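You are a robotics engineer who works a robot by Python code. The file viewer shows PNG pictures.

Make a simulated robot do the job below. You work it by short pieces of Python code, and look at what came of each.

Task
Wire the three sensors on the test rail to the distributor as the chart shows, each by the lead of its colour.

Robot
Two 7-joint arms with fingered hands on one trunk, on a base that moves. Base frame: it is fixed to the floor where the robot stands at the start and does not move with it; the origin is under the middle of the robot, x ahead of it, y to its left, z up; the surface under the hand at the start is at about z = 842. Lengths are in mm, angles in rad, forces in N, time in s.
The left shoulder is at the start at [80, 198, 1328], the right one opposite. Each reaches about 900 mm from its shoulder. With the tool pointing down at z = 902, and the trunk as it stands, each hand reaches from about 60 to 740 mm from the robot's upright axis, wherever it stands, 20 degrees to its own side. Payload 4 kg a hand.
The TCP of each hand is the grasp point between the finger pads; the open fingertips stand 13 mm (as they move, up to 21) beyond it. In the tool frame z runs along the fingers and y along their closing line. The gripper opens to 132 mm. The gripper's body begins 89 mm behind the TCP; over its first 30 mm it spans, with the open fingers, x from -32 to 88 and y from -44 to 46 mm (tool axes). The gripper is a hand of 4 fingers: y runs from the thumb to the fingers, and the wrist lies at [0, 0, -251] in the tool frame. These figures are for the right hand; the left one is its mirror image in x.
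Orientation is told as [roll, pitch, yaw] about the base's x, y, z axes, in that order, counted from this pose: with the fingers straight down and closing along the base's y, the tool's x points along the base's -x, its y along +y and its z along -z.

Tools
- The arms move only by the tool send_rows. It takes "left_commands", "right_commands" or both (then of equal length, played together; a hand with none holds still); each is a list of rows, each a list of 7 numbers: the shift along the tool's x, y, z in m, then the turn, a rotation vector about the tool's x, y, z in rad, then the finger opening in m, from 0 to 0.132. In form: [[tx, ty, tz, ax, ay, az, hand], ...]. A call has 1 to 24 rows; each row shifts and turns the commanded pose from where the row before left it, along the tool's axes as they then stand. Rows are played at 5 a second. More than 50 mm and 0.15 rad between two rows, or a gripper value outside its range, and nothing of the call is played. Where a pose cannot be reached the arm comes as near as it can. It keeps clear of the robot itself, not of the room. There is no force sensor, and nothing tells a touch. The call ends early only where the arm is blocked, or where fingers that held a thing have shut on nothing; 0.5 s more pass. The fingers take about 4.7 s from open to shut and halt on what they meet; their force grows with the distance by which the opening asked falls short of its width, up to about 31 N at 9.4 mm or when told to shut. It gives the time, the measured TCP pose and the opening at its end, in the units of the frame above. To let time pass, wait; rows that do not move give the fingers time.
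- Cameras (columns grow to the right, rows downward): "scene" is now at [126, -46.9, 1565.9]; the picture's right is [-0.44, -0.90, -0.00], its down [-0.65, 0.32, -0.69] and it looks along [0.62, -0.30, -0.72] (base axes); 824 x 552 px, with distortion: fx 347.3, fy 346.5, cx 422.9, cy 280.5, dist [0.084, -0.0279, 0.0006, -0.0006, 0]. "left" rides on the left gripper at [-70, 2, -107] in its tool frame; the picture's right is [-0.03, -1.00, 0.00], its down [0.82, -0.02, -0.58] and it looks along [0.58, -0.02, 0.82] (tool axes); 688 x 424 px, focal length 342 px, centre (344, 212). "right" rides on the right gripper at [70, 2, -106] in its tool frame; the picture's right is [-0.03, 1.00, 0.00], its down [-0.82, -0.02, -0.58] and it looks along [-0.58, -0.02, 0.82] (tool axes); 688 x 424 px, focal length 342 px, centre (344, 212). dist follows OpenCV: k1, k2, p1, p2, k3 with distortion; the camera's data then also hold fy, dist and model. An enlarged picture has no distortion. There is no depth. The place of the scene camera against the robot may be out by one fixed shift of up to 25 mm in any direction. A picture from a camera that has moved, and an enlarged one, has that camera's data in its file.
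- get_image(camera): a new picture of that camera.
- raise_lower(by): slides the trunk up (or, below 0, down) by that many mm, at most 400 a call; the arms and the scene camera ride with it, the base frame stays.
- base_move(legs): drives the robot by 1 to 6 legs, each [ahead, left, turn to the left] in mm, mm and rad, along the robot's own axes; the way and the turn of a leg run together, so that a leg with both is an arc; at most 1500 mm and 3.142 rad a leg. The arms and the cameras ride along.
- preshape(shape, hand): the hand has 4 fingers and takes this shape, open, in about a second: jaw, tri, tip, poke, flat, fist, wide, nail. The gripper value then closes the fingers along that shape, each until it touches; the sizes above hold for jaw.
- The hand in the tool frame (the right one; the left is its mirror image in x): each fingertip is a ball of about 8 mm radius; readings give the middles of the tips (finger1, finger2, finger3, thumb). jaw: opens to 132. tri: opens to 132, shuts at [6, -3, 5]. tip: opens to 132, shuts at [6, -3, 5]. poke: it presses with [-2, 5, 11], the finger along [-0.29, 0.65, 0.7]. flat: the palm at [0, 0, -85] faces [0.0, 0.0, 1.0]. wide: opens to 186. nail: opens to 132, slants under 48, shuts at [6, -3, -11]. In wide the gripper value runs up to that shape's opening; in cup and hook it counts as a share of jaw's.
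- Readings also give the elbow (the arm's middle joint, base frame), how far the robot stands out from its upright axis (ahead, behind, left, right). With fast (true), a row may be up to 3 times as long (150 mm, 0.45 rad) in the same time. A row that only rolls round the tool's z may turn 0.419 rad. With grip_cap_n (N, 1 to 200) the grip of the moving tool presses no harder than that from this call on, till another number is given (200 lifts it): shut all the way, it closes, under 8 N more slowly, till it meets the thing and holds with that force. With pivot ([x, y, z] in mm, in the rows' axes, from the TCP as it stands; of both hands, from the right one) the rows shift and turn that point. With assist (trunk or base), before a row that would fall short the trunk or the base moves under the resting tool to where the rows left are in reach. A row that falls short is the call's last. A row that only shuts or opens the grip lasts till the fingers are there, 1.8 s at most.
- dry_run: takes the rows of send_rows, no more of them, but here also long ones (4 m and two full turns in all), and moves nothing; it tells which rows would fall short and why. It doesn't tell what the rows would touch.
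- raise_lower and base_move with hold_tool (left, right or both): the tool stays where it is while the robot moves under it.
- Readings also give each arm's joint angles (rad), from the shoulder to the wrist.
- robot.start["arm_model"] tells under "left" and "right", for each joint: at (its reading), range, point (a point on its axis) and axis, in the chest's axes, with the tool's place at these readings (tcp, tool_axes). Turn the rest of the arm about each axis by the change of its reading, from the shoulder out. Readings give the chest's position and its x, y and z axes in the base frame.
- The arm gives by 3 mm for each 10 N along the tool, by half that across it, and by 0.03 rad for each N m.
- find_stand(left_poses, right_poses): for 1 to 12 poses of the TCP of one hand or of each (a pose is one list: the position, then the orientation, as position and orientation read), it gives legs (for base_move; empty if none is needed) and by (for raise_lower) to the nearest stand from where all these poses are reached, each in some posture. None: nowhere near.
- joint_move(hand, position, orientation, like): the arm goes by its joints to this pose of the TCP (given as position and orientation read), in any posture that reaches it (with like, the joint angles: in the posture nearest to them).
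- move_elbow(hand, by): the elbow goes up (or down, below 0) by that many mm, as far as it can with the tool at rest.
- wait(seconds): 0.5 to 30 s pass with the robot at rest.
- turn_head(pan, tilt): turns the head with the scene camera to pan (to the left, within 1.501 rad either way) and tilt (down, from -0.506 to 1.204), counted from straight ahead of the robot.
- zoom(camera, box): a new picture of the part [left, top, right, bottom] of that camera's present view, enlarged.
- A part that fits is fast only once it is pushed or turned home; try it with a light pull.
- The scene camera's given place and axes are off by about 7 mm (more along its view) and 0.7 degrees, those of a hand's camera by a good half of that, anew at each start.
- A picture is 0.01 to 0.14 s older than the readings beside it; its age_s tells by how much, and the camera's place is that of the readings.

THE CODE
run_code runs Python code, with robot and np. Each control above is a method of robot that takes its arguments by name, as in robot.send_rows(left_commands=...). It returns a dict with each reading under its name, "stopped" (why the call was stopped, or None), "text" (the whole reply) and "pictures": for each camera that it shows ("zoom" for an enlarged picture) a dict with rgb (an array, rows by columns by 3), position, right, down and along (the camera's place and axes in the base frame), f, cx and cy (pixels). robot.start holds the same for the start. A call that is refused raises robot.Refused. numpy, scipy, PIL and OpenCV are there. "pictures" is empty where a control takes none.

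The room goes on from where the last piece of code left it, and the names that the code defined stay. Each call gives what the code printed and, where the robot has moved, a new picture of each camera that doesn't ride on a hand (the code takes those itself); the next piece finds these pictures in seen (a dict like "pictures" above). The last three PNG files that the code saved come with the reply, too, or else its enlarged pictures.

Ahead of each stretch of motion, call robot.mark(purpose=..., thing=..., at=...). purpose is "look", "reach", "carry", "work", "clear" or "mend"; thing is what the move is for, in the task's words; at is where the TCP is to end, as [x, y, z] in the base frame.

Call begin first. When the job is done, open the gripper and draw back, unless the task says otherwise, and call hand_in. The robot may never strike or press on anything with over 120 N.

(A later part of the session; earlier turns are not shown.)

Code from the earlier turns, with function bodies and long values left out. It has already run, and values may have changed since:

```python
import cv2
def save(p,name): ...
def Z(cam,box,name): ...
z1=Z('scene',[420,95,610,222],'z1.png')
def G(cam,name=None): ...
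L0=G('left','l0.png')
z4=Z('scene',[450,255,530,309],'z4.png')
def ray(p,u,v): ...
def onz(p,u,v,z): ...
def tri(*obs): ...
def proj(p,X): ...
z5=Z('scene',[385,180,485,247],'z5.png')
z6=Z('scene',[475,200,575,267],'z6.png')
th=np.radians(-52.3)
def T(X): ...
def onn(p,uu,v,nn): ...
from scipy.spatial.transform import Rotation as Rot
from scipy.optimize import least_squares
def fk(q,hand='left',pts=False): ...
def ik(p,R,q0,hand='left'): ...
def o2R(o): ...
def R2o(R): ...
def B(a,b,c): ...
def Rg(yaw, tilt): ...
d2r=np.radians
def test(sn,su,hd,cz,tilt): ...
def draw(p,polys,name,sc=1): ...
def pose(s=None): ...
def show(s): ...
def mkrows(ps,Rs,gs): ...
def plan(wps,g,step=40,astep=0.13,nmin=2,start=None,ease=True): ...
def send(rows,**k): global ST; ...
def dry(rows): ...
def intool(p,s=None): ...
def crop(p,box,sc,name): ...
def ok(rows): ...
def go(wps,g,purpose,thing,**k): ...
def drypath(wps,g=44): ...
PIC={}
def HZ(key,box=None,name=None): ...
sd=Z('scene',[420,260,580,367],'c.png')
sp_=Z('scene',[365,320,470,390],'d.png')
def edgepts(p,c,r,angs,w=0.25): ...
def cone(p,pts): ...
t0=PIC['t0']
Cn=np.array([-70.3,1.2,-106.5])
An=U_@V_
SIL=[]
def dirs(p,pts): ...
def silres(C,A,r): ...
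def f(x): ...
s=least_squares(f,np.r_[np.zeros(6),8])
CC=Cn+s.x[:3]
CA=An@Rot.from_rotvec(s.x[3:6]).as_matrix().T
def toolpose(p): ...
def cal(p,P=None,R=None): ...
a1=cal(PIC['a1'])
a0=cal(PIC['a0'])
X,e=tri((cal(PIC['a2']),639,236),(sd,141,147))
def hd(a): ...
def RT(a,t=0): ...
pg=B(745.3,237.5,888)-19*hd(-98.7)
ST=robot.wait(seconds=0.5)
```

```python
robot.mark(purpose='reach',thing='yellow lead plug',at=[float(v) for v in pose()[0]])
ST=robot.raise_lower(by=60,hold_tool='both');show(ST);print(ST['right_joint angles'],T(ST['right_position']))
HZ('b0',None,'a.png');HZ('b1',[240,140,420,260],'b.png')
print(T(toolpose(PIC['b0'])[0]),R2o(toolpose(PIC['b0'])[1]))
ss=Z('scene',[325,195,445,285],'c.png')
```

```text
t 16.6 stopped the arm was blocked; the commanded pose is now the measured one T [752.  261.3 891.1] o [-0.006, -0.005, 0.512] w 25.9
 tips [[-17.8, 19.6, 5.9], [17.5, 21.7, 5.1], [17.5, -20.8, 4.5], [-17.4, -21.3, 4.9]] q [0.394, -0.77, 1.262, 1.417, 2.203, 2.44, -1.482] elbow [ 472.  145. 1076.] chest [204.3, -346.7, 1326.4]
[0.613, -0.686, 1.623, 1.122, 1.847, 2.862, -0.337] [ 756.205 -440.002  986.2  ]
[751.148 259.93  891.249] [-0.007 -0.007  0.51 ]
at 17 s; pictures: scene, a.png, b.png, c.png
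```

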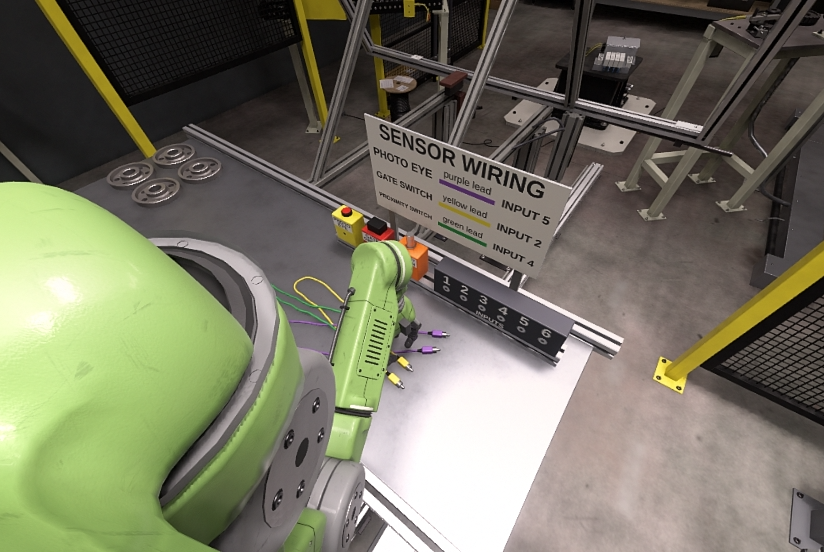

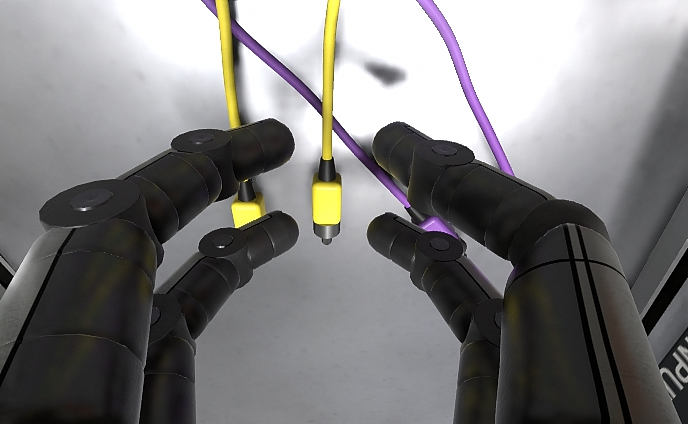

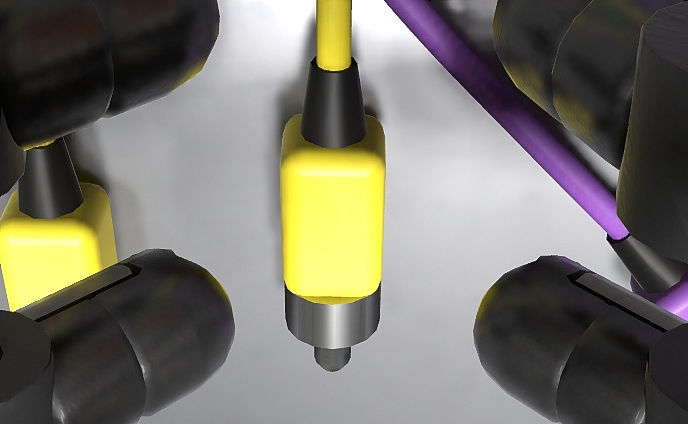

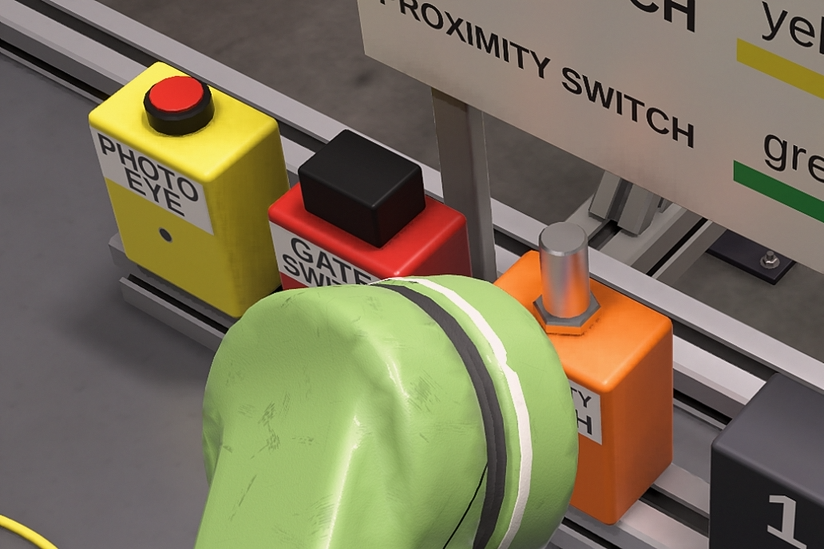

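```python
print(ST['text'])
R1=G('right','a.png')
print(robot.dry_run(right_commands=[[0,0,0.02,0,0,0,0.132]]*2)['text'])
print(robot.dry_run(right_commands=[[0,0,0,0,0,0,0.132]])['text'])
print(robot.dry_run(left_commands=[[0,0,0,0,0,0,0.024]])['text'])
print(robot.dry_run(left_commands=[[0,0,0.01,0,0,0,0.024]]*3)['text'])
Rc=np.array(ST['chest axes']).T;c=np.array(ST['chest position'])
for h in('left','right'):
    p,R,P=fk(np.array(ST[h+'_joint angles']),h,True);print(h,P.round(),[T(Rc@x+c).round() for x in P],T(Rc@p+c))
b1=cal(PIC['b1'])
for nm,o in dict(pin=[(a1,298,278),(b1,333,353)],relief=[(a1,293,62),(b1,334,69)],P2relief=[(a1,517,187),(b1,622,236)]).items():
    X,e=tri(*o);print(nm,T(X),e,T(onz(*o[1],848.5)))
print(T(onz(b1,333,221,855)))
```

```text
time: 16.6
left_position: [666.6, -435.2, 891.1]
left_orientation: [-0.006, -0.005, 0.512]
left_width: 25.9
left_shape: jaw
left_fingertips: [[-17.8, 19.6, 5.9], [17.5, 21.7, 5.1], [17.5, -20.8, 4.5], [-17.4, -21.3, 4.9]]
left_joint angles: [0.394, -0.77, 1.262, 1.417, 2.203, 2.44, -1.482]
left_elbow: [403.1, -284.9, 1075.8]
right_position: [114.3, -867.4, 986.2]
right_orientation: [0.0, 0.001, -0.909]
right_width: 132.0
right_shape: jaw
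right_fingertips: [[18.0, 73.7, 5.5], [-17.7, 74.4, 5.3], [-17.9, -73.7, 6.1], [18.0, -73.7, 4.6]]
right_joint angles: [0.613, -0.686, 1.623, 1.122, 1.847, 2.862, -0.337]
right_elbow: [99.6, -580.3, 1128.2]
trunk travel left (down, up): [-737.0, 103.0]
robot x, y, heading: [206.2, -342.9, -0.91]
stands out: [420.0, 275.0, 406.0, 474.0]
chest position: [204.3, -346.7, 1326.4]
chest axes: [[0.6142, -0.7891, -0.001], [0.7891, 0.6142, 0.0002], [0.0005, -0.0009, 1.0]]
head pan, tilt: [0.6, 0.901]
stopped: the arm was blocked; the commanded pose is now the measured one
every row is in reach
right fingertips at the last pose, as now bent (base frame): [[161.0, -807.0, 943.0], [183.0, -836.0, 943.0], [66.0, -926.0, 943.0], [44.0, -898.0, 943.0]]
every row is in reach
right fingertips at the last pose, as now bent (base frame): [[161.0, -807.0, 983.0], [183.0, -836.0, 983.0], [66.0, -926.0, 983.0], [44.0, -898.0, 983.0]]
every row is in reach
left fingertips at the last pose, as now bent (base frame): [[673.0, -409.0, 885.0], [641.0, -425.0, 886.0], [661.0, -462.0, 886.0], [693.0, -444.0, 886.0]]
every row is in reach
left fingertips at the last pose, as now bent (base frame): [[673.0, -409.0, 855.0], [641.0, -426.0, 856.0], [662.0, -462.0, 856.0], [693.0, -445.0, 856.0]]
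left [[  77.  199.  100.]
 [  77.  199.    0.]
 [ -30.  154. -121.]
 [  73.  196. -251.]
 [ 169.  236. -253.]
 [ 349.  312. -184.]
 [ 350.  312. -254.]] [array([ 476.,  149., 1426.]), array([ 476.,  149., 1326.]), array([ 368.,  103., 1206.]), array([ 471.,  146., 1075.]), array([ 567.,  187., 1073.]), array([ 747.,  262., 1142.]), array([ 748.,  263., 1072.])] [749.799 262.962 890.98 ]
right [[  77. -196.  100.]
 [  77. -196.    0.]
 [  -9. -135. -130.]
 [ 119. -225. -200.]
 [ 203. -285. -186.]
 [ 353. -390.  -88.]
 [ 353. -390. -158.]] [array([ 477., -246., 1427.]), array([ 477., -246., 1327.]), array([ 390., -185., 1197.]), array([ 519., -275., 1126.]), array([ 603., -334., 1141.]), array([ 753., -439., 1238.]), array([ 753., -439., 1168.])] [ 753.537 -438.694  986.813]
pin [739.992 208.442 846.953] [0.56, 0.56] [739.972 209.015 848.5  ]
relief [746.393 252.645 841.12 ] [0.59, 0.59] [747.29  255.502 848.5  ]
P2relief [784.49  222.907 843.741] [1.27, 1.27] [783.671 224.669 848.5  ]
[744.456 236.594 855.   ]
at 17 s; pictures: scene, a.png
```

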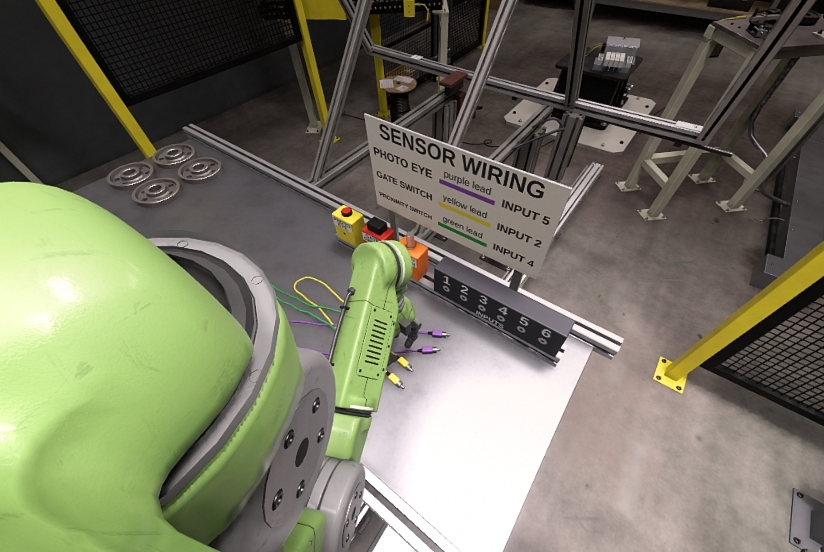

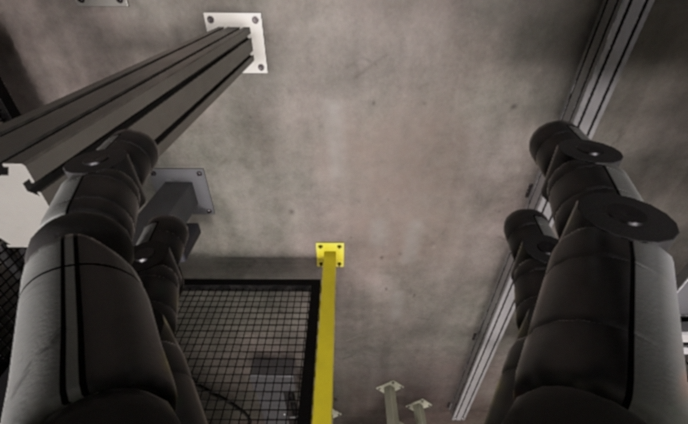

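```python
robot.mark(purpose='mend',thing='right arm at its joint limit',at=[float(v) for v in B(768,-440,936)])
ST=robot.send_rows(right_commands=[[-0.003,0,0.012,0,0,0,0.132],[-0.006,0,0.024,0,0,0,0.132],[-0.003,0,0.014,0,0,0,0.132]]);print(ST['text'])
```

```text
time: 17.6
left_position: [666.2, -433.6, 890.9]
left_orientation: [-0.006, -0.005, 0.513]
left_width: 24.7
left_shape: jaw
left_fingertips: [[-17.8, 19.6, 5.9], [18.4, 19.7, 4.7], [18.1, -20.2, 4.6], [-17.9, -20.2, 4.8]]
left_joint angles: [0.394, -0.768, 1.258, 1.417, 2.204, 2.438, -1.48]
left_elbow: [403.1, -284.9, 1075.8]
right_position: [116.5, -871.1, 970.4]
right_orientation: [0.002, 0.001, -0.909]
right_width: 132.0
right_shape: jaw
right_fingertips: [[18.0, 73.7, 5.5], [-17.7, 74.4, 5.3], [-17.9, -73.7, 6.1], [18.0, -73.7, 4.6]]
right_joint angles: [0.606, -0.632, 1.513, 1.169, 1.876, 2.829, -0.3]
right_elbow: [101.4, -584.0, 1111.6]
right joints allow a turn about the tool's z of: [3.316, -2.793]
trunk travel left (down, up): [-737.0, 103.0]
robot x, y, heading: [206.2, -342.9, -0.91]
stands out: [419.0, 275.0, 406.0, 474.0]
chest position: [204.1, -346.4, 1327.3]
chest axes: [[0.6142, -0.7891, -0.0007], [0.7891, 0.6142, 0.0], [0.0005, -0.0006, 1.0]]
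head pan, tilt: [0.6, 0.901]
stopped in row 3 (left hand): the arm was blocked; the commanded pose is now the measured one
at 18 s; pictures: scene
```

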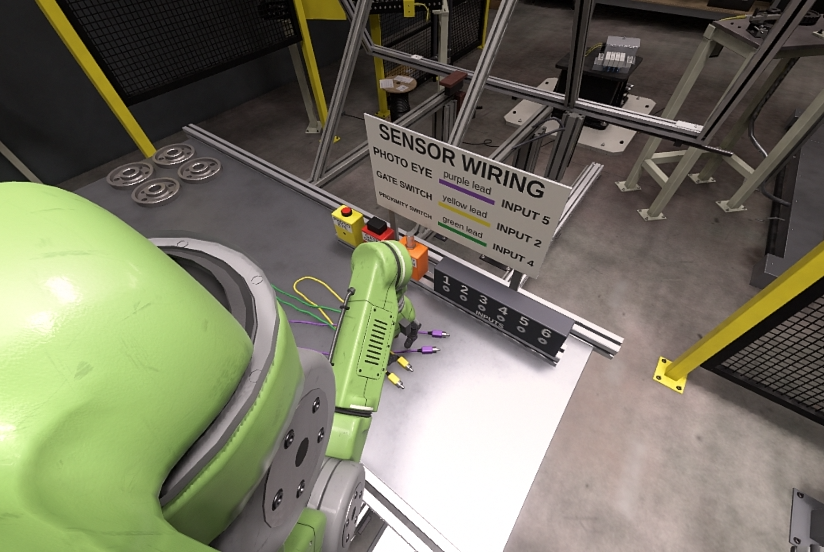

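```python
robot.mark(purpose='mend',thing='left arm folded near the chest',at=[float(v) for v in pose()[0]])
ST=robot.move_elbow(hand='left',by=-20);show(ST);print(ST['text'].split('\n')[-2:])
if not ST['stopped']:
    ST=robot.raise_lower(by=60,hold_tool='both');show(ST);print(ST['right_joint angles'],T(ST['right_position']))
```

```text
t 18.2 stopped None T [750.8 261.9 891. ] o [-0.006, -0.005, 0.513] w 24.7
 tips [[-17.8, 19.6, 5.9], [18.4, 19.7, 4.7], [18.1, -20.2, 4.6], [-17.9, -20.2, 4.8]] q [0.394, -0.768, 1.258, 1.417, 2.204, 2.438, -1.48] elbow [ 472.  145. 1076.] chest [204.1, -346.7, 1327.2]
['chest axes: [[0.6142, -0.7891, -0.001], [0.7891, 0.6142, 0.0001], [0.0005, -0.0009, 1.0]]', 'head pan, tilt: [0.6, 0.901]']
t 19.0 stopped the arm was blocked (arm near the robot's body); the commanded pose is now the measured one T [750.8 261.9 891. ] o [-0.006, -0.005, 0.513] w 24.7
 tips [[-17.8, 19.6, 5.9], [18.4, 19.7, 4.7], [18.1, -20.2, 4.6], [-17.9, -20.2, 4.8]] q [0.394, -0.768, 1.258, 1.417, 2.204, 2.438, -1.48] elbow [ 472.  145. 1076.] chest [204.1, -346.7, 1327.3]
[0.606, -0.634, 1.515, 1.169, 1.876, 2.829, -0.3] [ 760.417 -440.603  970.5  ]
at 19 s; pictures: scene
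```

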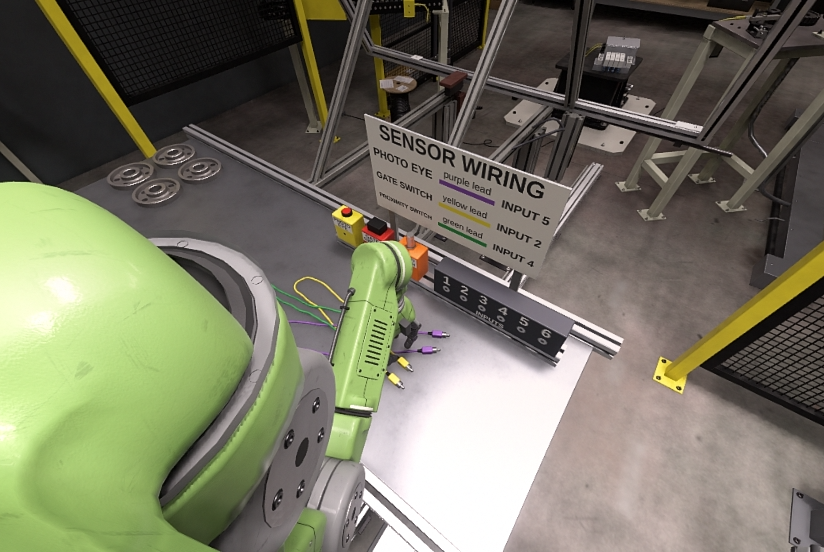

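```python
robot.mark(purpose='mend',thing='left arm folded near the chest',at=[float(v) for v in pose()[0]+[0,0,70]])
ST=robot.raise_lower(by=70);show(ST)
if not ST['stopped']:
    pg=B(744.8,237.0,880)-19*hd(-98.8)
    go([(B(764,262,925),RT(-98.8)),(pg,RT(-98.8))],24,'reach','yellow lead plug',step=25)
    HZ('c0',None,'a.png');HZ('c1',[240,140,420,270],'b.png')
    print(T(toolpose(PIC['c0'])[0]),T(pg),R2o(toolpose(PIC['c0'])[1]),R2o(RT(-98.8)))
```

```text
t 19.9 stopped the arm was blocked; the commanded pose is now the measured one T [753.5 261.5 896. ] o [-0.011, -0.009, 0.514] w 24.4
 tips [[-17.8, 19.6, 5.9], [18.4, 19.7, 4.7], [18.1, -20.2, 4.6], [-17.9, -20.2, 4.8]] q [0.394, -0.77, 1.267, 1.419, 2.201, 2.442, -1.482] elbow [ 475.  143. 1077.] chest [203.9, -346.3, 1328.9]
at 20 s; pictures: scene
```

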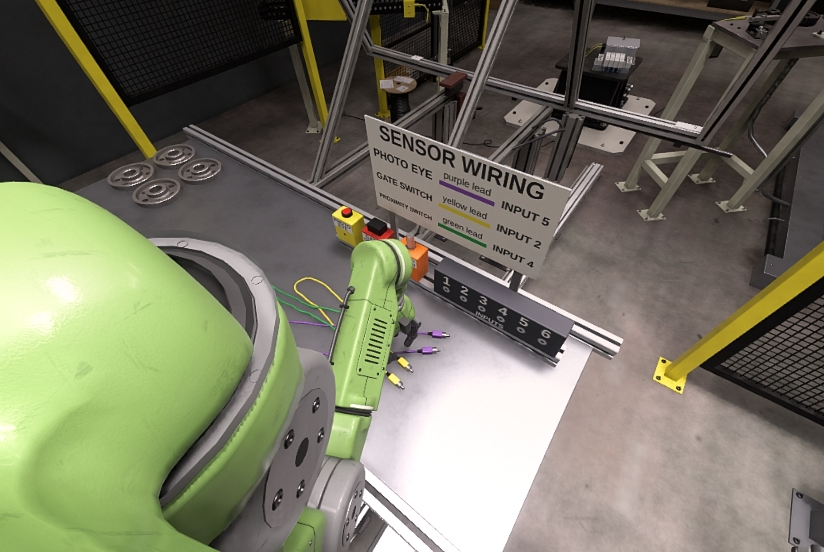

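```python
go([(B(800,262,896),RT(-98.8))],24,'mend','left arm folded near the chest',step=25)
print(ST['text'].split('\n')[-3:])
```

```text
2 rows
t 20.7 stopped None T [799.6 262.4 896.4] o [0.005, 0.003, 0.503] w 24.4
 tips [[-17.8, 19.6, 5.9], [18.4, 19.7, 4.7], [18.1, -20.2, 4.6], [-17.9, -20.2, 4.8]] q [0.342, -0.574, 1.253, 1.232, 2.18, 2.471, -1.461] elbow [ 515.  162. 1081.] chest [204.2, -348.5, 1328.9]
['chest position: [204.2, -348.5, 1328.9]', 'chest axes: [[0.6143, -0.7891, -0.0021], [0.7891, 0.6143, -0.0001], [0.0013, -0.0016, 1.0]]', 'head pan, tilt: [0.6, 0.901]']
at 21 s; pictures: scene
```

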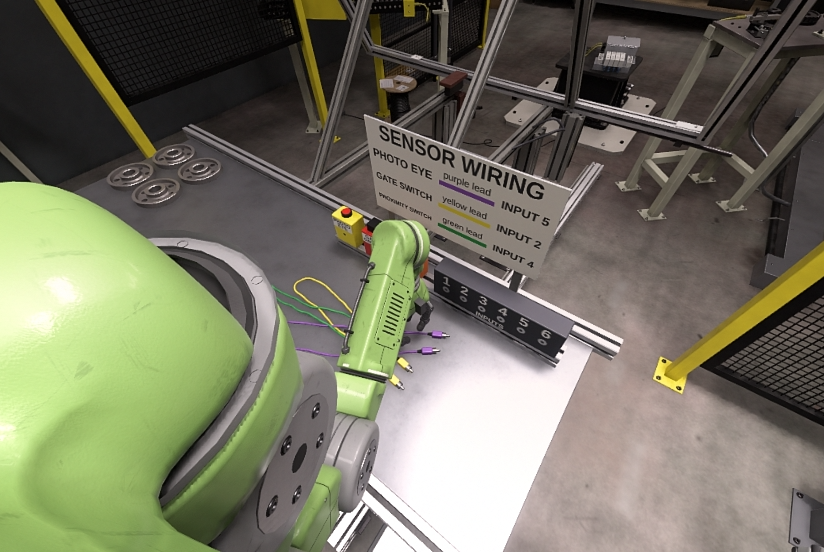

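```python
HZ('d0',None,'c.png')
robot.mark(purpose='mend',thing='room for the left arm at the yellow plug',at=[float(v) for v in B(735,262,896)])
ST=robot.base_move(legs=[[-65.,0.,0.]]);show(ST)
HZ('c0',None,'a.png');HZ('c1',[260,140,440,270],'b.png')
print(T(toolpose(PIC['c0'])[0]),R2o(toolpose(PIC['c0'])[1]),R2o(RT(-98.8)))
```

```text
t 22.3 stopped None T [729.  261.8 898.3] o [-0.002, 0.001, 0.504] w 24.4
 tips [[-17.8, 19.6, 5.9], [18.4, 19.7, 4.7], [18.1, -20.2, 4.6], [-17.9, -20.2, 4.8]] q [0.346, -0.578, 1.25, 1.237, 2.183, 2.468, -1.459] elbow [ 449.  165. 1082.] chest [159.7, -290.1, 1329.1]
[729.352 261.317 898.359] [-0.002  0.001  0.505] [0.    0.    0.504]
at 22 s; pictures: scene, c.png, a.png, b.png
```

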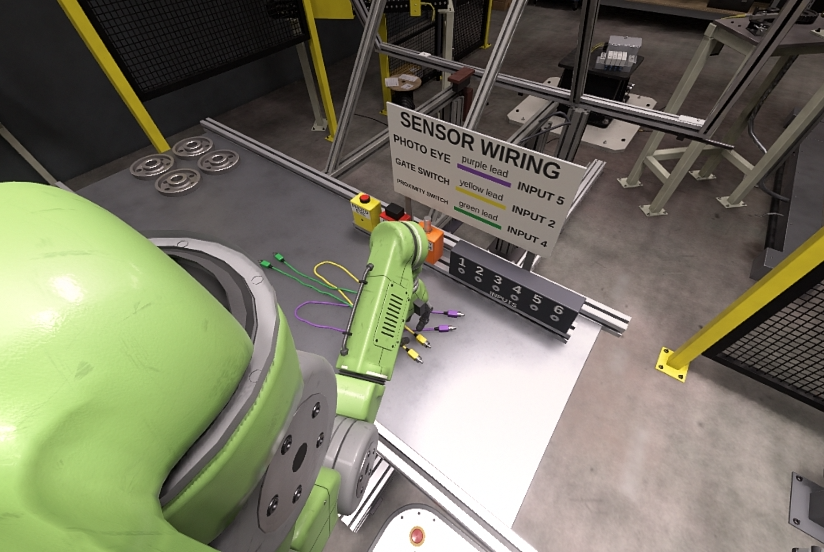

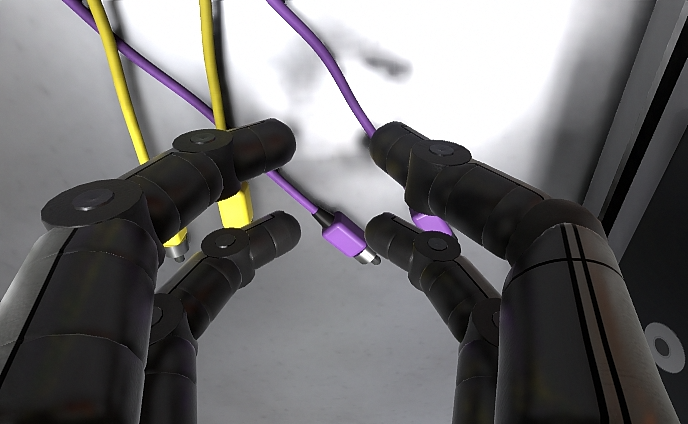

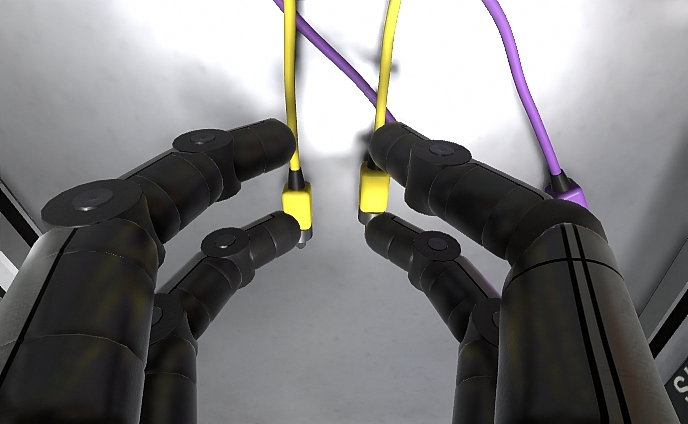

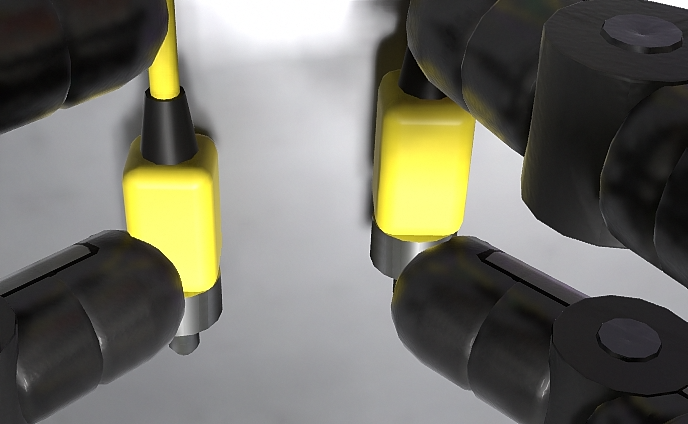

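```python
c1=cal(PIC['c1']);c0=cal(PIC['c0']);d0=cal(PIC['d0']);b0=cal(PIC['b0'])
print('Y1 top',T(onz(c1,425,168,855)),'Y2 top',T(onz(c1,170,228,855)),T(onz(c1,184,339,848.5)),T(onz(c1,165,97,848.5)))
for nm,o in dict(P2relief=[(a1,517,187),(b1,622,236),(d0,315,211)],Y2relief=[(a1,75,110),(c1,165,97)],top=[(a1,294,176),(b1,333,221),(c1,425,168)],cr=[(a0,220,68),(d0,110,38),(b0,226,25),(c0,290,15)]).items():
    X,e=tri(*o);print(nm,T(X),e)
def plugpolys(c,R,L=24,W=14.4,H=13,sl=9.3,sr=6.9,pl=8.2,pr=2.5):
    # c body centre; R columns: axis, lateral, up
    P=[]
    for x in(-L/2,L/2): P.append([c+R@np.array([x,a*W/2,b*H/2]) for a,b in[(-1,-1),(-1,1),(1,1),(1,-1),(-1,-1)]])
    for a,b in[(-1,-1),(-1,1),(1,1),(1,-1)]: P.append([c+R@np.array([x,a*W/2,b*H/2]) for x in(-L/2,L/2)])
    for x,r_ in[(L/2+sl,sr),(L/2+sl+pl-pr,pr),(L/2+sl+pl-.3*pr,pr*.71),(-L/2-10.4,2.6)]: P.append([c+R@np.array([x,r_*np.cos(t),r_*np.sin(t)]) for t in np.linspace(0,2*np.pi,25)])
    return P
def Rp(a): d=hd(a);return np.c_[d,np.cross([0,0,1],d),[0,0,1]]
def mask(p,col):
    h=cv2.cvtColor(np.ascontiguousarray(p['rgb']).astype(np.uint8),cv2.COLOR_RGB2HSV).astype(int)
    lo,hi={'y':(20,38),'p':(125,155),'g':(55,85)}[col]
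    return (h[...,0]>=lo)&(h[...,0]<=hi)&(h[...,1]>70)&(h[...,2]>{'y':120,'p':70,'g':50}[col])
draw(b1,plugpolys(B(744.4,236.3,848.5),Rp(-98.8)),'a.png',2)
X=onz(sp_,486,240,856);print(T(X),T(onz(sp_,590,235,856)),T(onz(sp_,409,243,856)))
X2=onz(sp_,298,335,856)
X3=onz(sp_,565,113,856);print(T(X3),T(onz(sp_,666,122,856)),T(onz(sp_,490,103,856)))
draw(sp_,plugpolys(X,Rp(-53.5))+plugpolys(X2,Rp(-98.8))+plugpolys(X3,Rp(-62)),'b.png',2)
```

```text
Y1 top [745.42 236.32 855.  ] Y2 top [705.486 230.683 855.   ] [701.366 203.097 848.5  ] [708.059 249.806 848.5  ]
P2relief [784.175 225.157 847.061] [1.32, 1.28, 0.15]
Y2relief [708.511 251.559 850.588] [0.63, 0.63]
top [745.178 237.561 856.012] [0.87, 0.63, 0.56]
cr [719.617 314.993 848.084] [0.55, 1.8, 1.72, 0.84]
[807.807 199.423 856.   ] [825.725 176.14  856.   ] [794.746 216.749 856.   ]
[854.478 203.328 856.   ] [868.613 177.567 856.   ] [844.85  223.154 856.   ]
at 22 s; pictures: a.png, b.png
```

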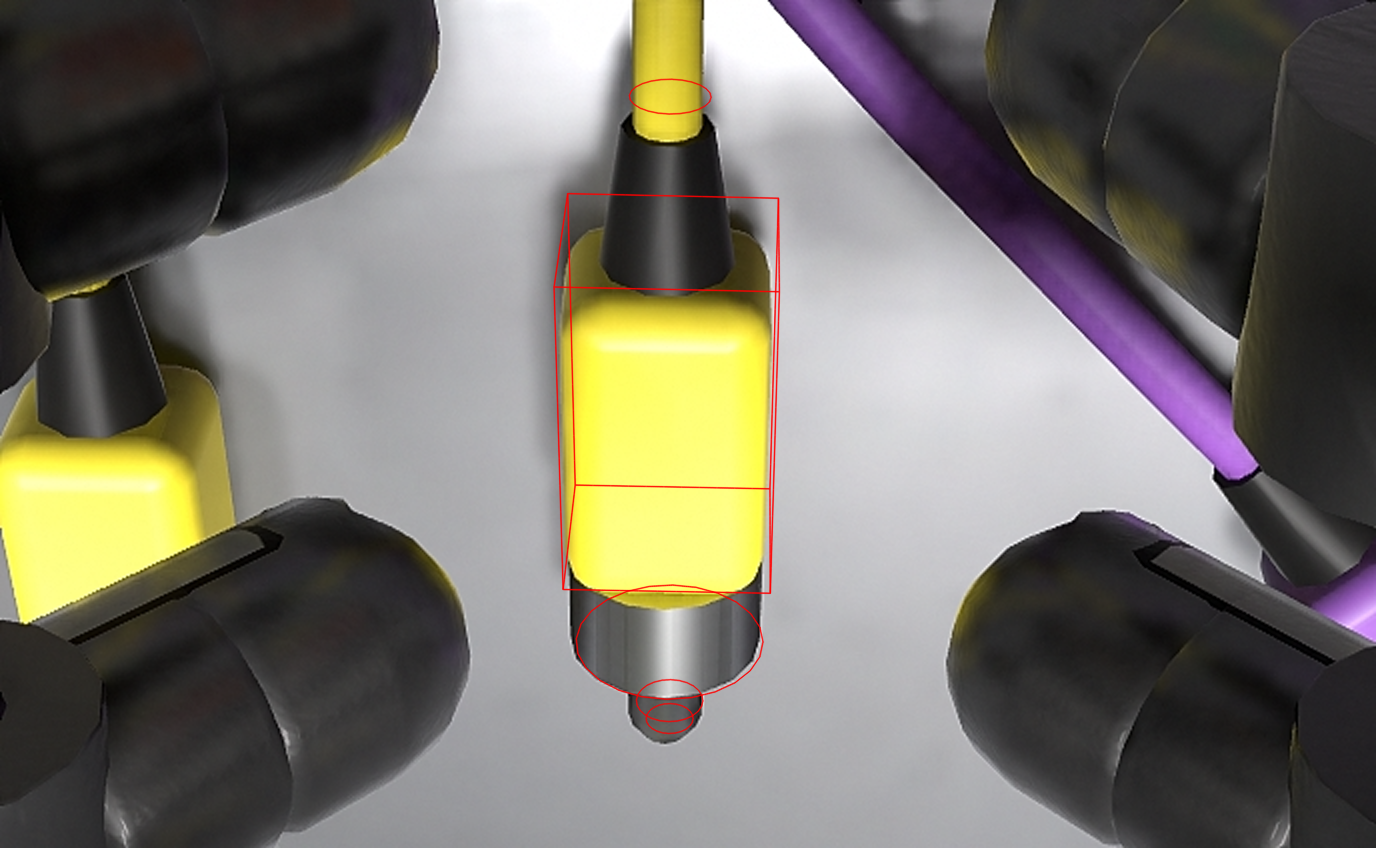

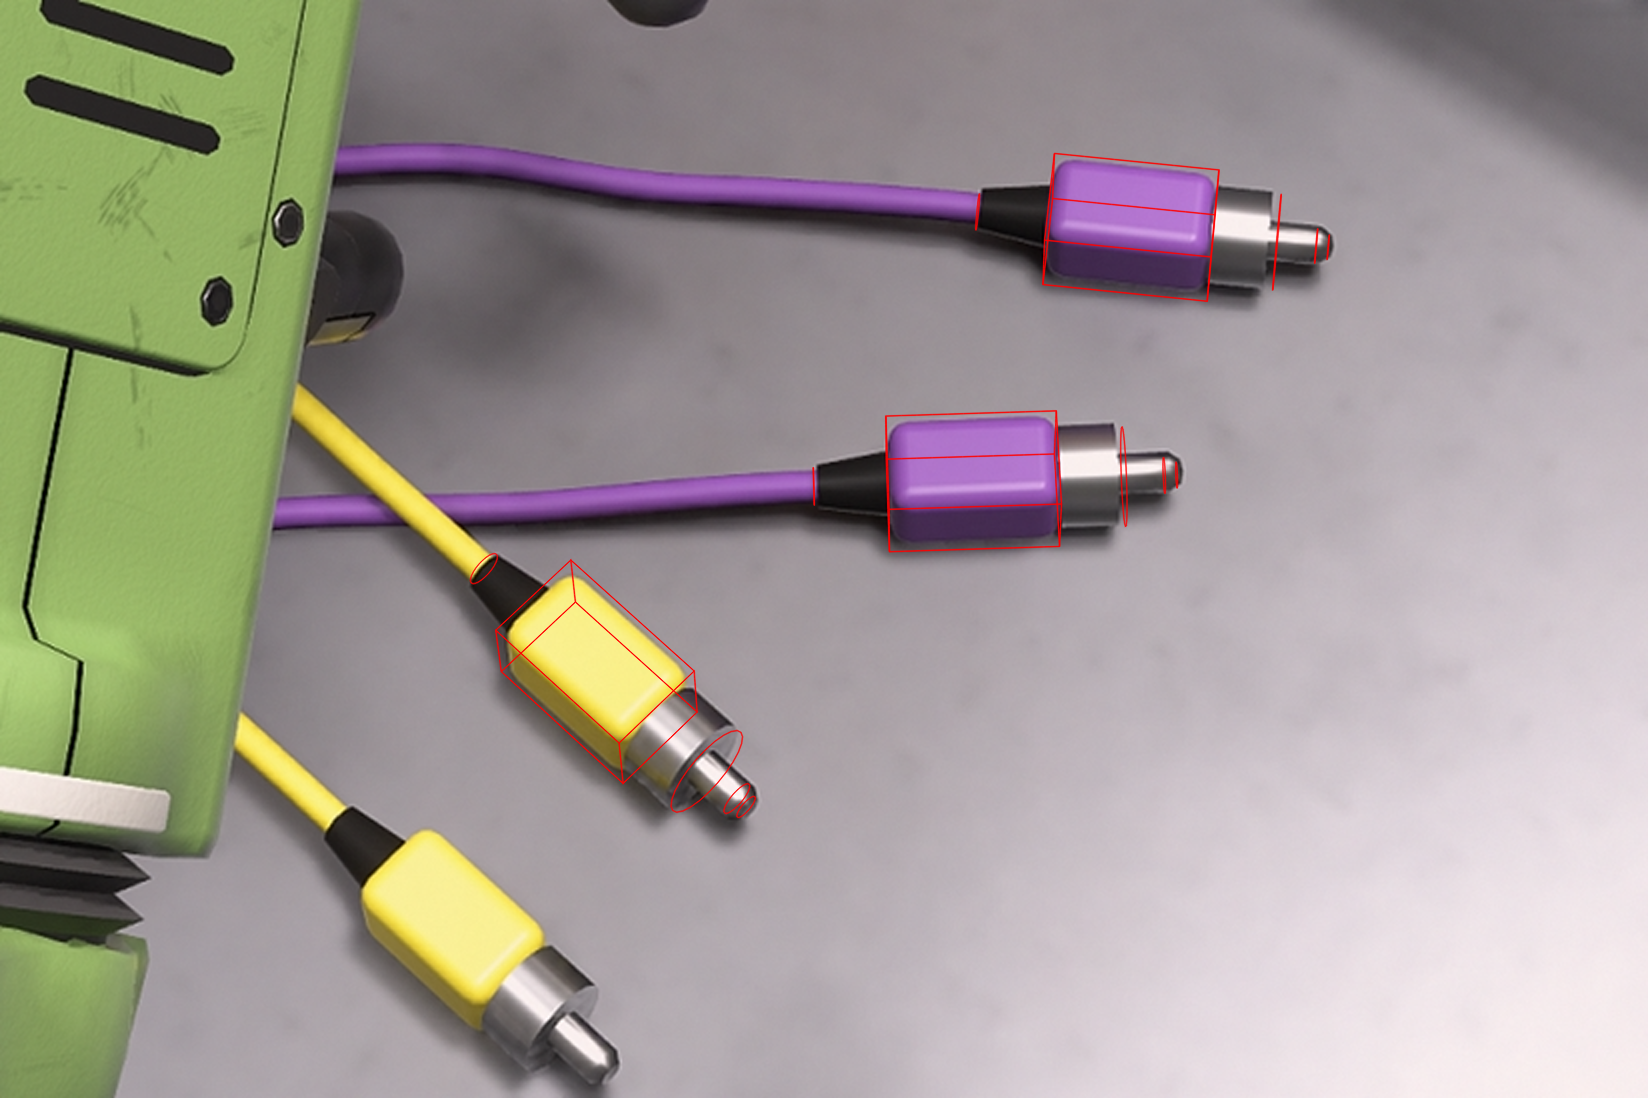

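```python
pg=B(745.3,235.7,856)-19*hd(-98.8)
go([(pg+[0,0,20],RT(-98.8)),(pg,RT(-98.8))],24,'reach','yellow lead plug',step=14)
HZ('e0',None,'a.png');HZ('e1',[220,110,460,300],'b.png')
print(T(toolpose(PIC['e0'])[0]),T(pg),R2o(toolpose(PIC['e0'])[1]))
```

```text
5 rows
t 23.7 stopped None T [751.  254.6 857.4] o [0.002, 0.0, 0.509] w 24.6
 tips [[-18.4, 19.9, 5.3], [18.4, 19.7, 4.7], [18.1, -20.2, 4.6], [-17.9, -20.2, 4.8]] q [0.305, -0.454, 1.072, 1.215, 2.286, 2.32, -1.314] elbow [ 462.  163. 1062.] chest [162.2, -294.5, 1330.7]
[751.989 255.517 855.69 ] [748.207 254.476 856.   ] [ 0.    -0.002  0.507]
at 24 s; pictures: scene, a.png, b.png
```

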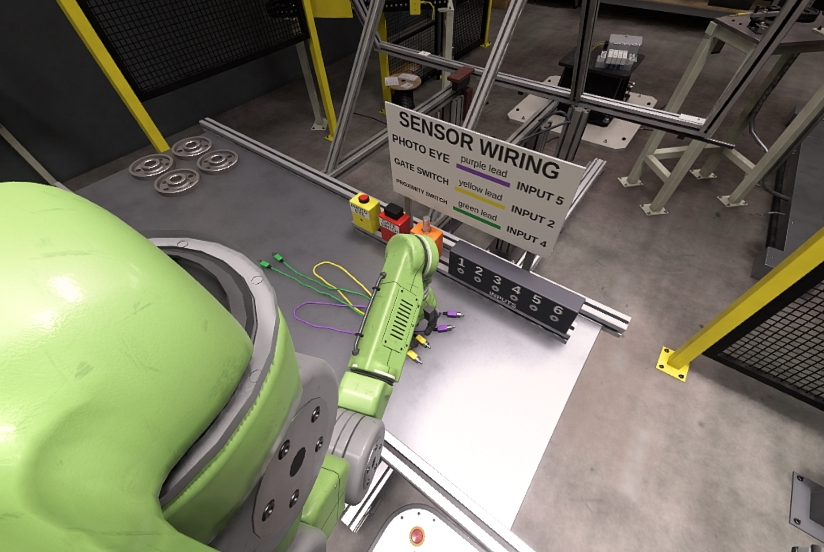

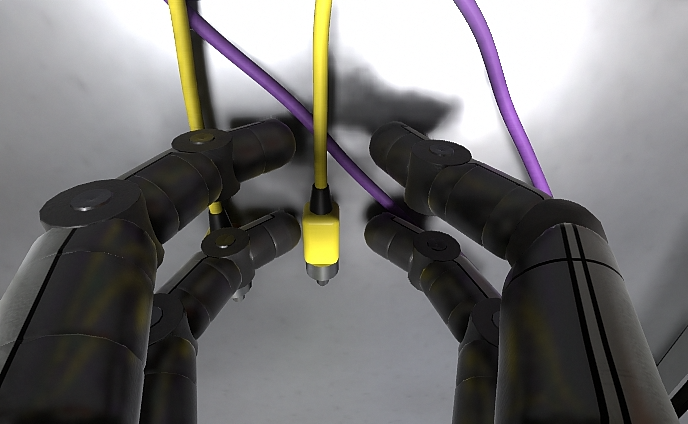

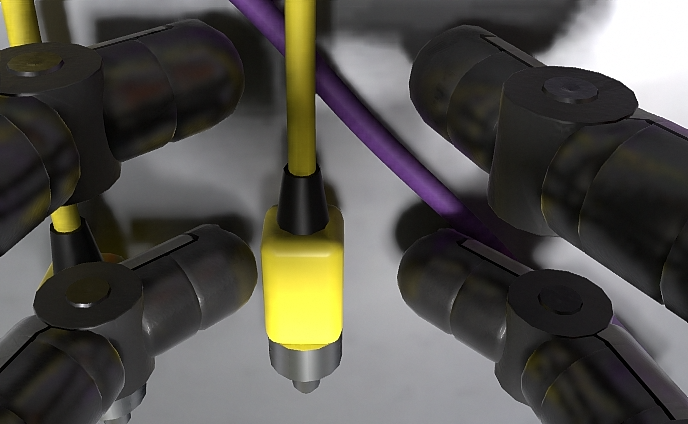

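```python
def tl(p): return cal(p,np.zeros(3),np.eye(3))
e=tl(PIC['e1']);print(e['f'])
def widths(p,col,rows_,x0,x1):
    m=mask(p,col)
    for y in rows_:
        xs=np.where(m[y,x0:x1])[0]+x0
        if len(xs):print(y,xs.min(),xs.max(),xs.max()-xs.min()+1)
widths(e,'y',[230,250,270,290,310,330],250,360)
widths(b1,'y',[150,170,200,230,260,280],260,400)
widths(a1,'y',[120,140,160,180,200,220],240,350)
for z in (-1,0,1,2,3): print(z,onz(e,262.5,250,z),onz(e,343.5,250,z))
print('top c',onz(e,304,288,0),'pin',onz(e,305,380,7),'relief',onz(e,301,172,7))
ew=cal(PIC['e1']);print(T(onz(ew,304,288,856)))
for nm,o in dict(pin=[(a1,298,278),(b1,333,353),(ew,305,380)],relief=[(a1,293,62),(b1,334,69),(ew,301,172)]).items():
    X,e_=tri(*o);print(nm,T(X),e_)
```

```text
763.8
250 261 343 83
270 262 343 82
290 263 342 80
310 264 342 79
330 266 341 76
150 282 346 65
170 280 385 106
200 280 384 105
230 281 383 103
260 282 382 101
280 284 380 97
120 256 335 80
140 253 335 83
160 254 335 82
180 255 335 81
200 256 334 79
220 258 331 74
-1 [ 8.425 10.133 -1.   ] [ 8.141 -2.772 -1.   ]
0 [ 9.17  10.262  0.   ] [ 8.883 -2.774  0.   ]
1 [ 9.915 10.392  1.   ] [ 9.625 -2.777  1.   ]
2 [10.66  10.521  2.   ] [10.367 -2.78   2.   ]
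3 [11.405 10.65   3.   ] [11.11  -2.782  3.   ]
top c [16.921  3.692  0.   ] pin [45.979  4.258  7.   ] relief [-1.374  4.282  7.   ]
[745.792 239.575 856.   ]
pin [739.758 207.064 845.14 ] [0.53, 0.63, 0.25]
relief [746.159 251.62  838.839] [0.59, 0.64, 0.27]
at 24 s; pictures: none, as the robot has not moved
```

```python
robot.mark(purpose='reach',thing='yellow lead plug',at=[float(v) for v in B(747.5,255.5,854.5)])
send([[-0.0005,0.0038,0.0025,0,0,0,0.020],[0,0,0,0,0,0,0.020],[0,0,0,0,0,0,0.004],[0,0,0,0,0,0,0.004]])
HZ('f0',None,'a.png');HZ('f1',[220,110,460,300],'b.png')
print(T(toolpose(PIC['f0'])[0]))
z=Z('scene',[385,305,465,370],'c.png')
```

```text
t 26.1 stopped None T [748.5 256.  854.6] o [-0.002, 0.001, 0.509] w 13.4
 tips [[-18.7, 4.1, 1.3], [18.3, 11.1, 2.3], [18.1, -11.9, 2.5], [-17.9, -7.5, 2.1]] q [0.314, -0.466, 1.068, 1.229, 2.299, 2.311, -1.316] elbow [ 456.  161. 1066.] chest [163.0, -294.4, 1329.8]
[748.918 255.583 853.314]
at 26 s; pictures: scene, a.png, b.png, c.png
```

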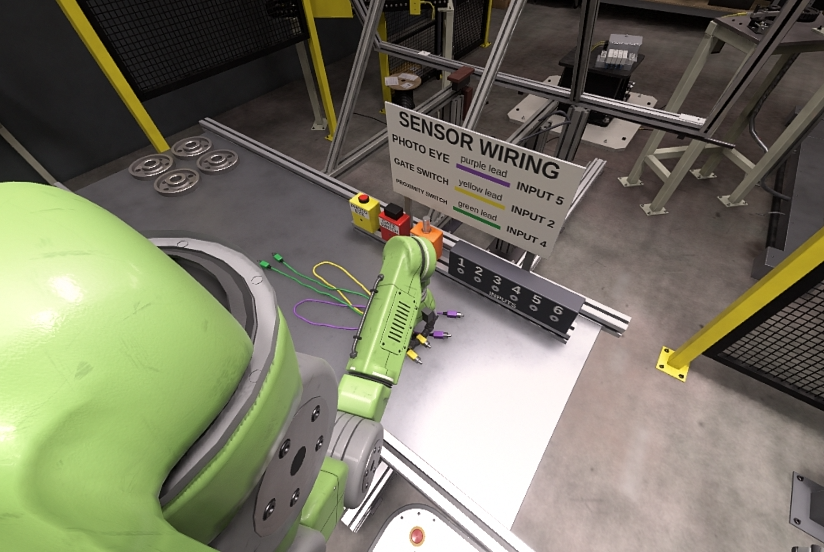

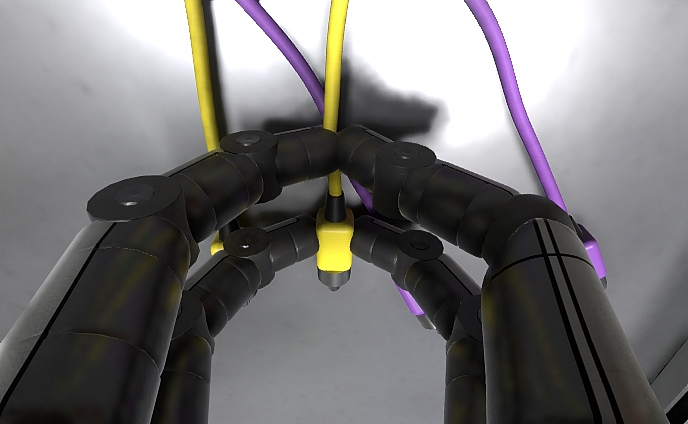

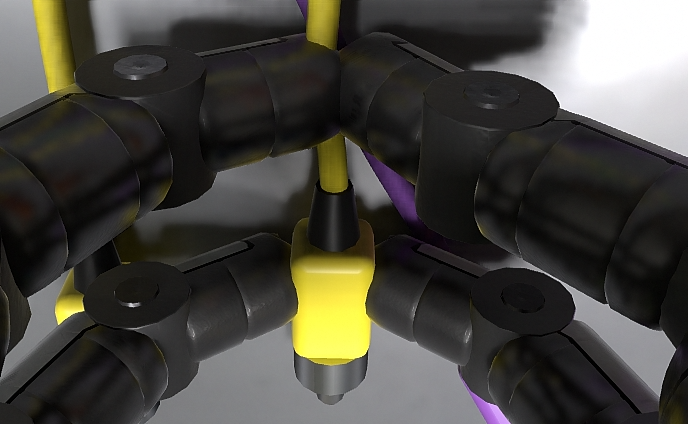

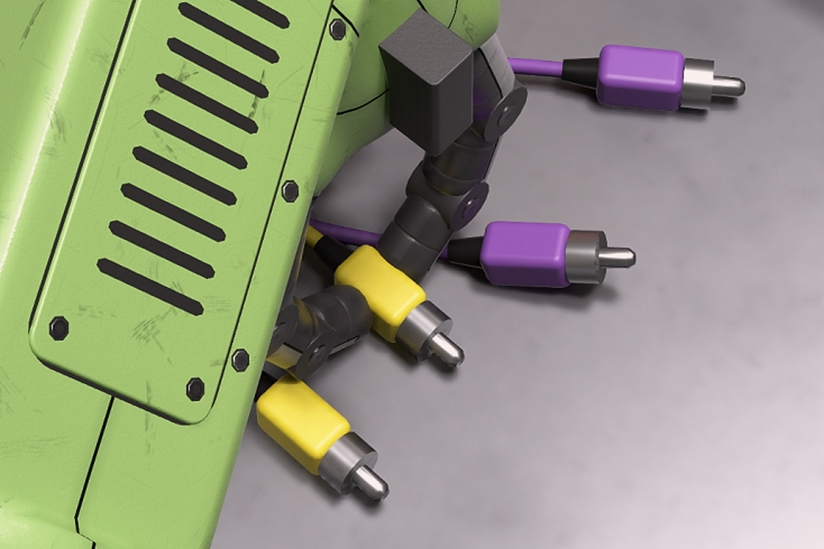

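```python
p0,R0_=pose()
go([(p0+[0,0,30],R0_)],4,'carry','yellow lead plug',step=12)
HZ('g0',None,'a.png');HZ('g1',[220,110,460,320],'b.png')
z=Z('scene',[385,295,475,370],'c.png')
```

```text
4 rows
t 27.2 stopped None T [748.2 256.  882. ] o [0.003, 0.002, 0.506] w 13.5
 tips [[-18.7, 4.1, 1.3], [18.3, 11.1, 2.3], [18.1, -11.9, 2.5], [-17.9, -7.5, 2.1]] q [0.311, -0.499, 1.169, 1.218, 2.22, 2.417, -1.389] elbow [ 461.  163. 1073.] chest [163.7, -295.0, 1329.9]
at 27 s; pictures: scene, a.png, b.png, c.png
```

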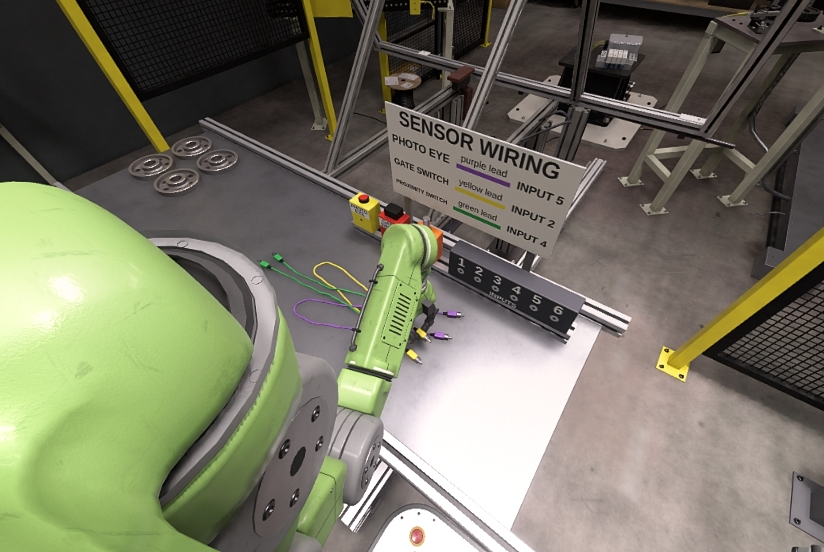

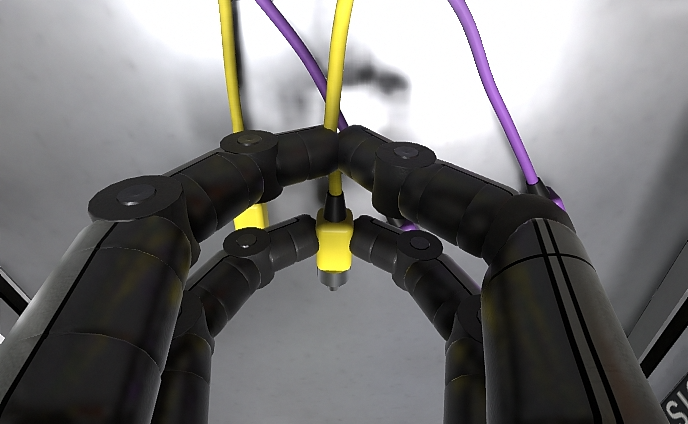

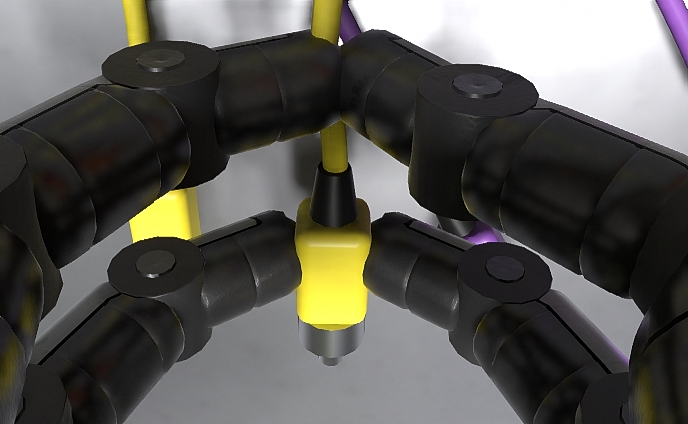

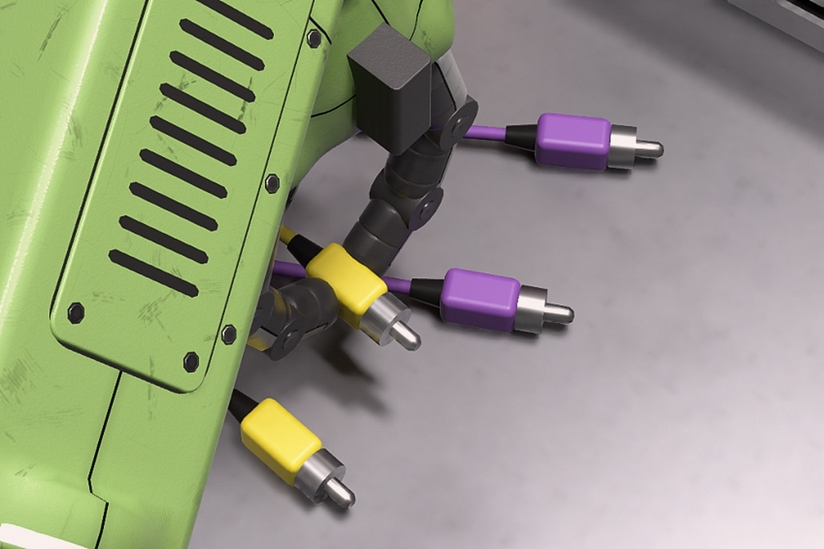

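```python
sg=z
off=np.array([-10.5,8,-9.5])
for nm,o in dict(photo=[(z5,152,216),(ss,166,235)],i1=[(z6,192,276),(sd,141,147)],i3=[(z6,447,351),(sd,322,246)],proxtop=[(z5,667,112),(ss,563,238)],chartBL=[(z1,47,356),(ss,365,56)]).items():
    X,e=tri(*o);print('scene',nm,T(X)+off,e)
for uv in [(141,147),(229,195),(322,246),(419,299),(522,355),(629,413)]: print(T(onz(sd,*uv,922))+off)
sg2=Z('scene',[440,240,600,347],'c.png')
sg3=Z('scene',[340,185,420,240],'d.png')
go([(B(805,365,922),RT(-35))],4,'carry','yellow lead plug',step=35)
HZ('h0',None,'a.png')
sh=Z('scene',[365,225,475,300],'b.png')
```

```text
scene photo [927.589 556.687 908.743] [0.55, 0.55]
scene i1 [922.825 240.449 912.35 ] [0.46, 0.46]
scene i3 [920.683 148.113 913.815] [0.15, 0.15]
scene proxtop [ 946.704  356.704 1001.029] [0.31, 0.31]
scene chartBL [1001.353  497.297  983.943] [0.93, 0.93]
[922.519 239.913 912.5  ]
[922.076 194.413 912.5  ]
[921.503 148.245 912.5  ]
[921.017 102.185 912.5  ]
[920.643  55.466 912.5  ]
[920.346   9.129 912.5  ]
10 rows
t 29.8 stopped None T [803.  367.4 922.9] o [-0.006, 0.0, 1.618] w 13.4
 tips [[-18.7, 4.1, 1.3], [18.3, 11.1, 2.3], [18.1, -11.9, 2.5], [-17.9, -7.5, 2.1]] q [0.506, -0.023, 0.951, 1.038, 2.098, 2.573, -0.592] elbow [ 547.  222. 1090.] chest [163.8, -295.6, 1331.1]
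at 30 s; pictures: scene, d.png, a.png, b.png
```

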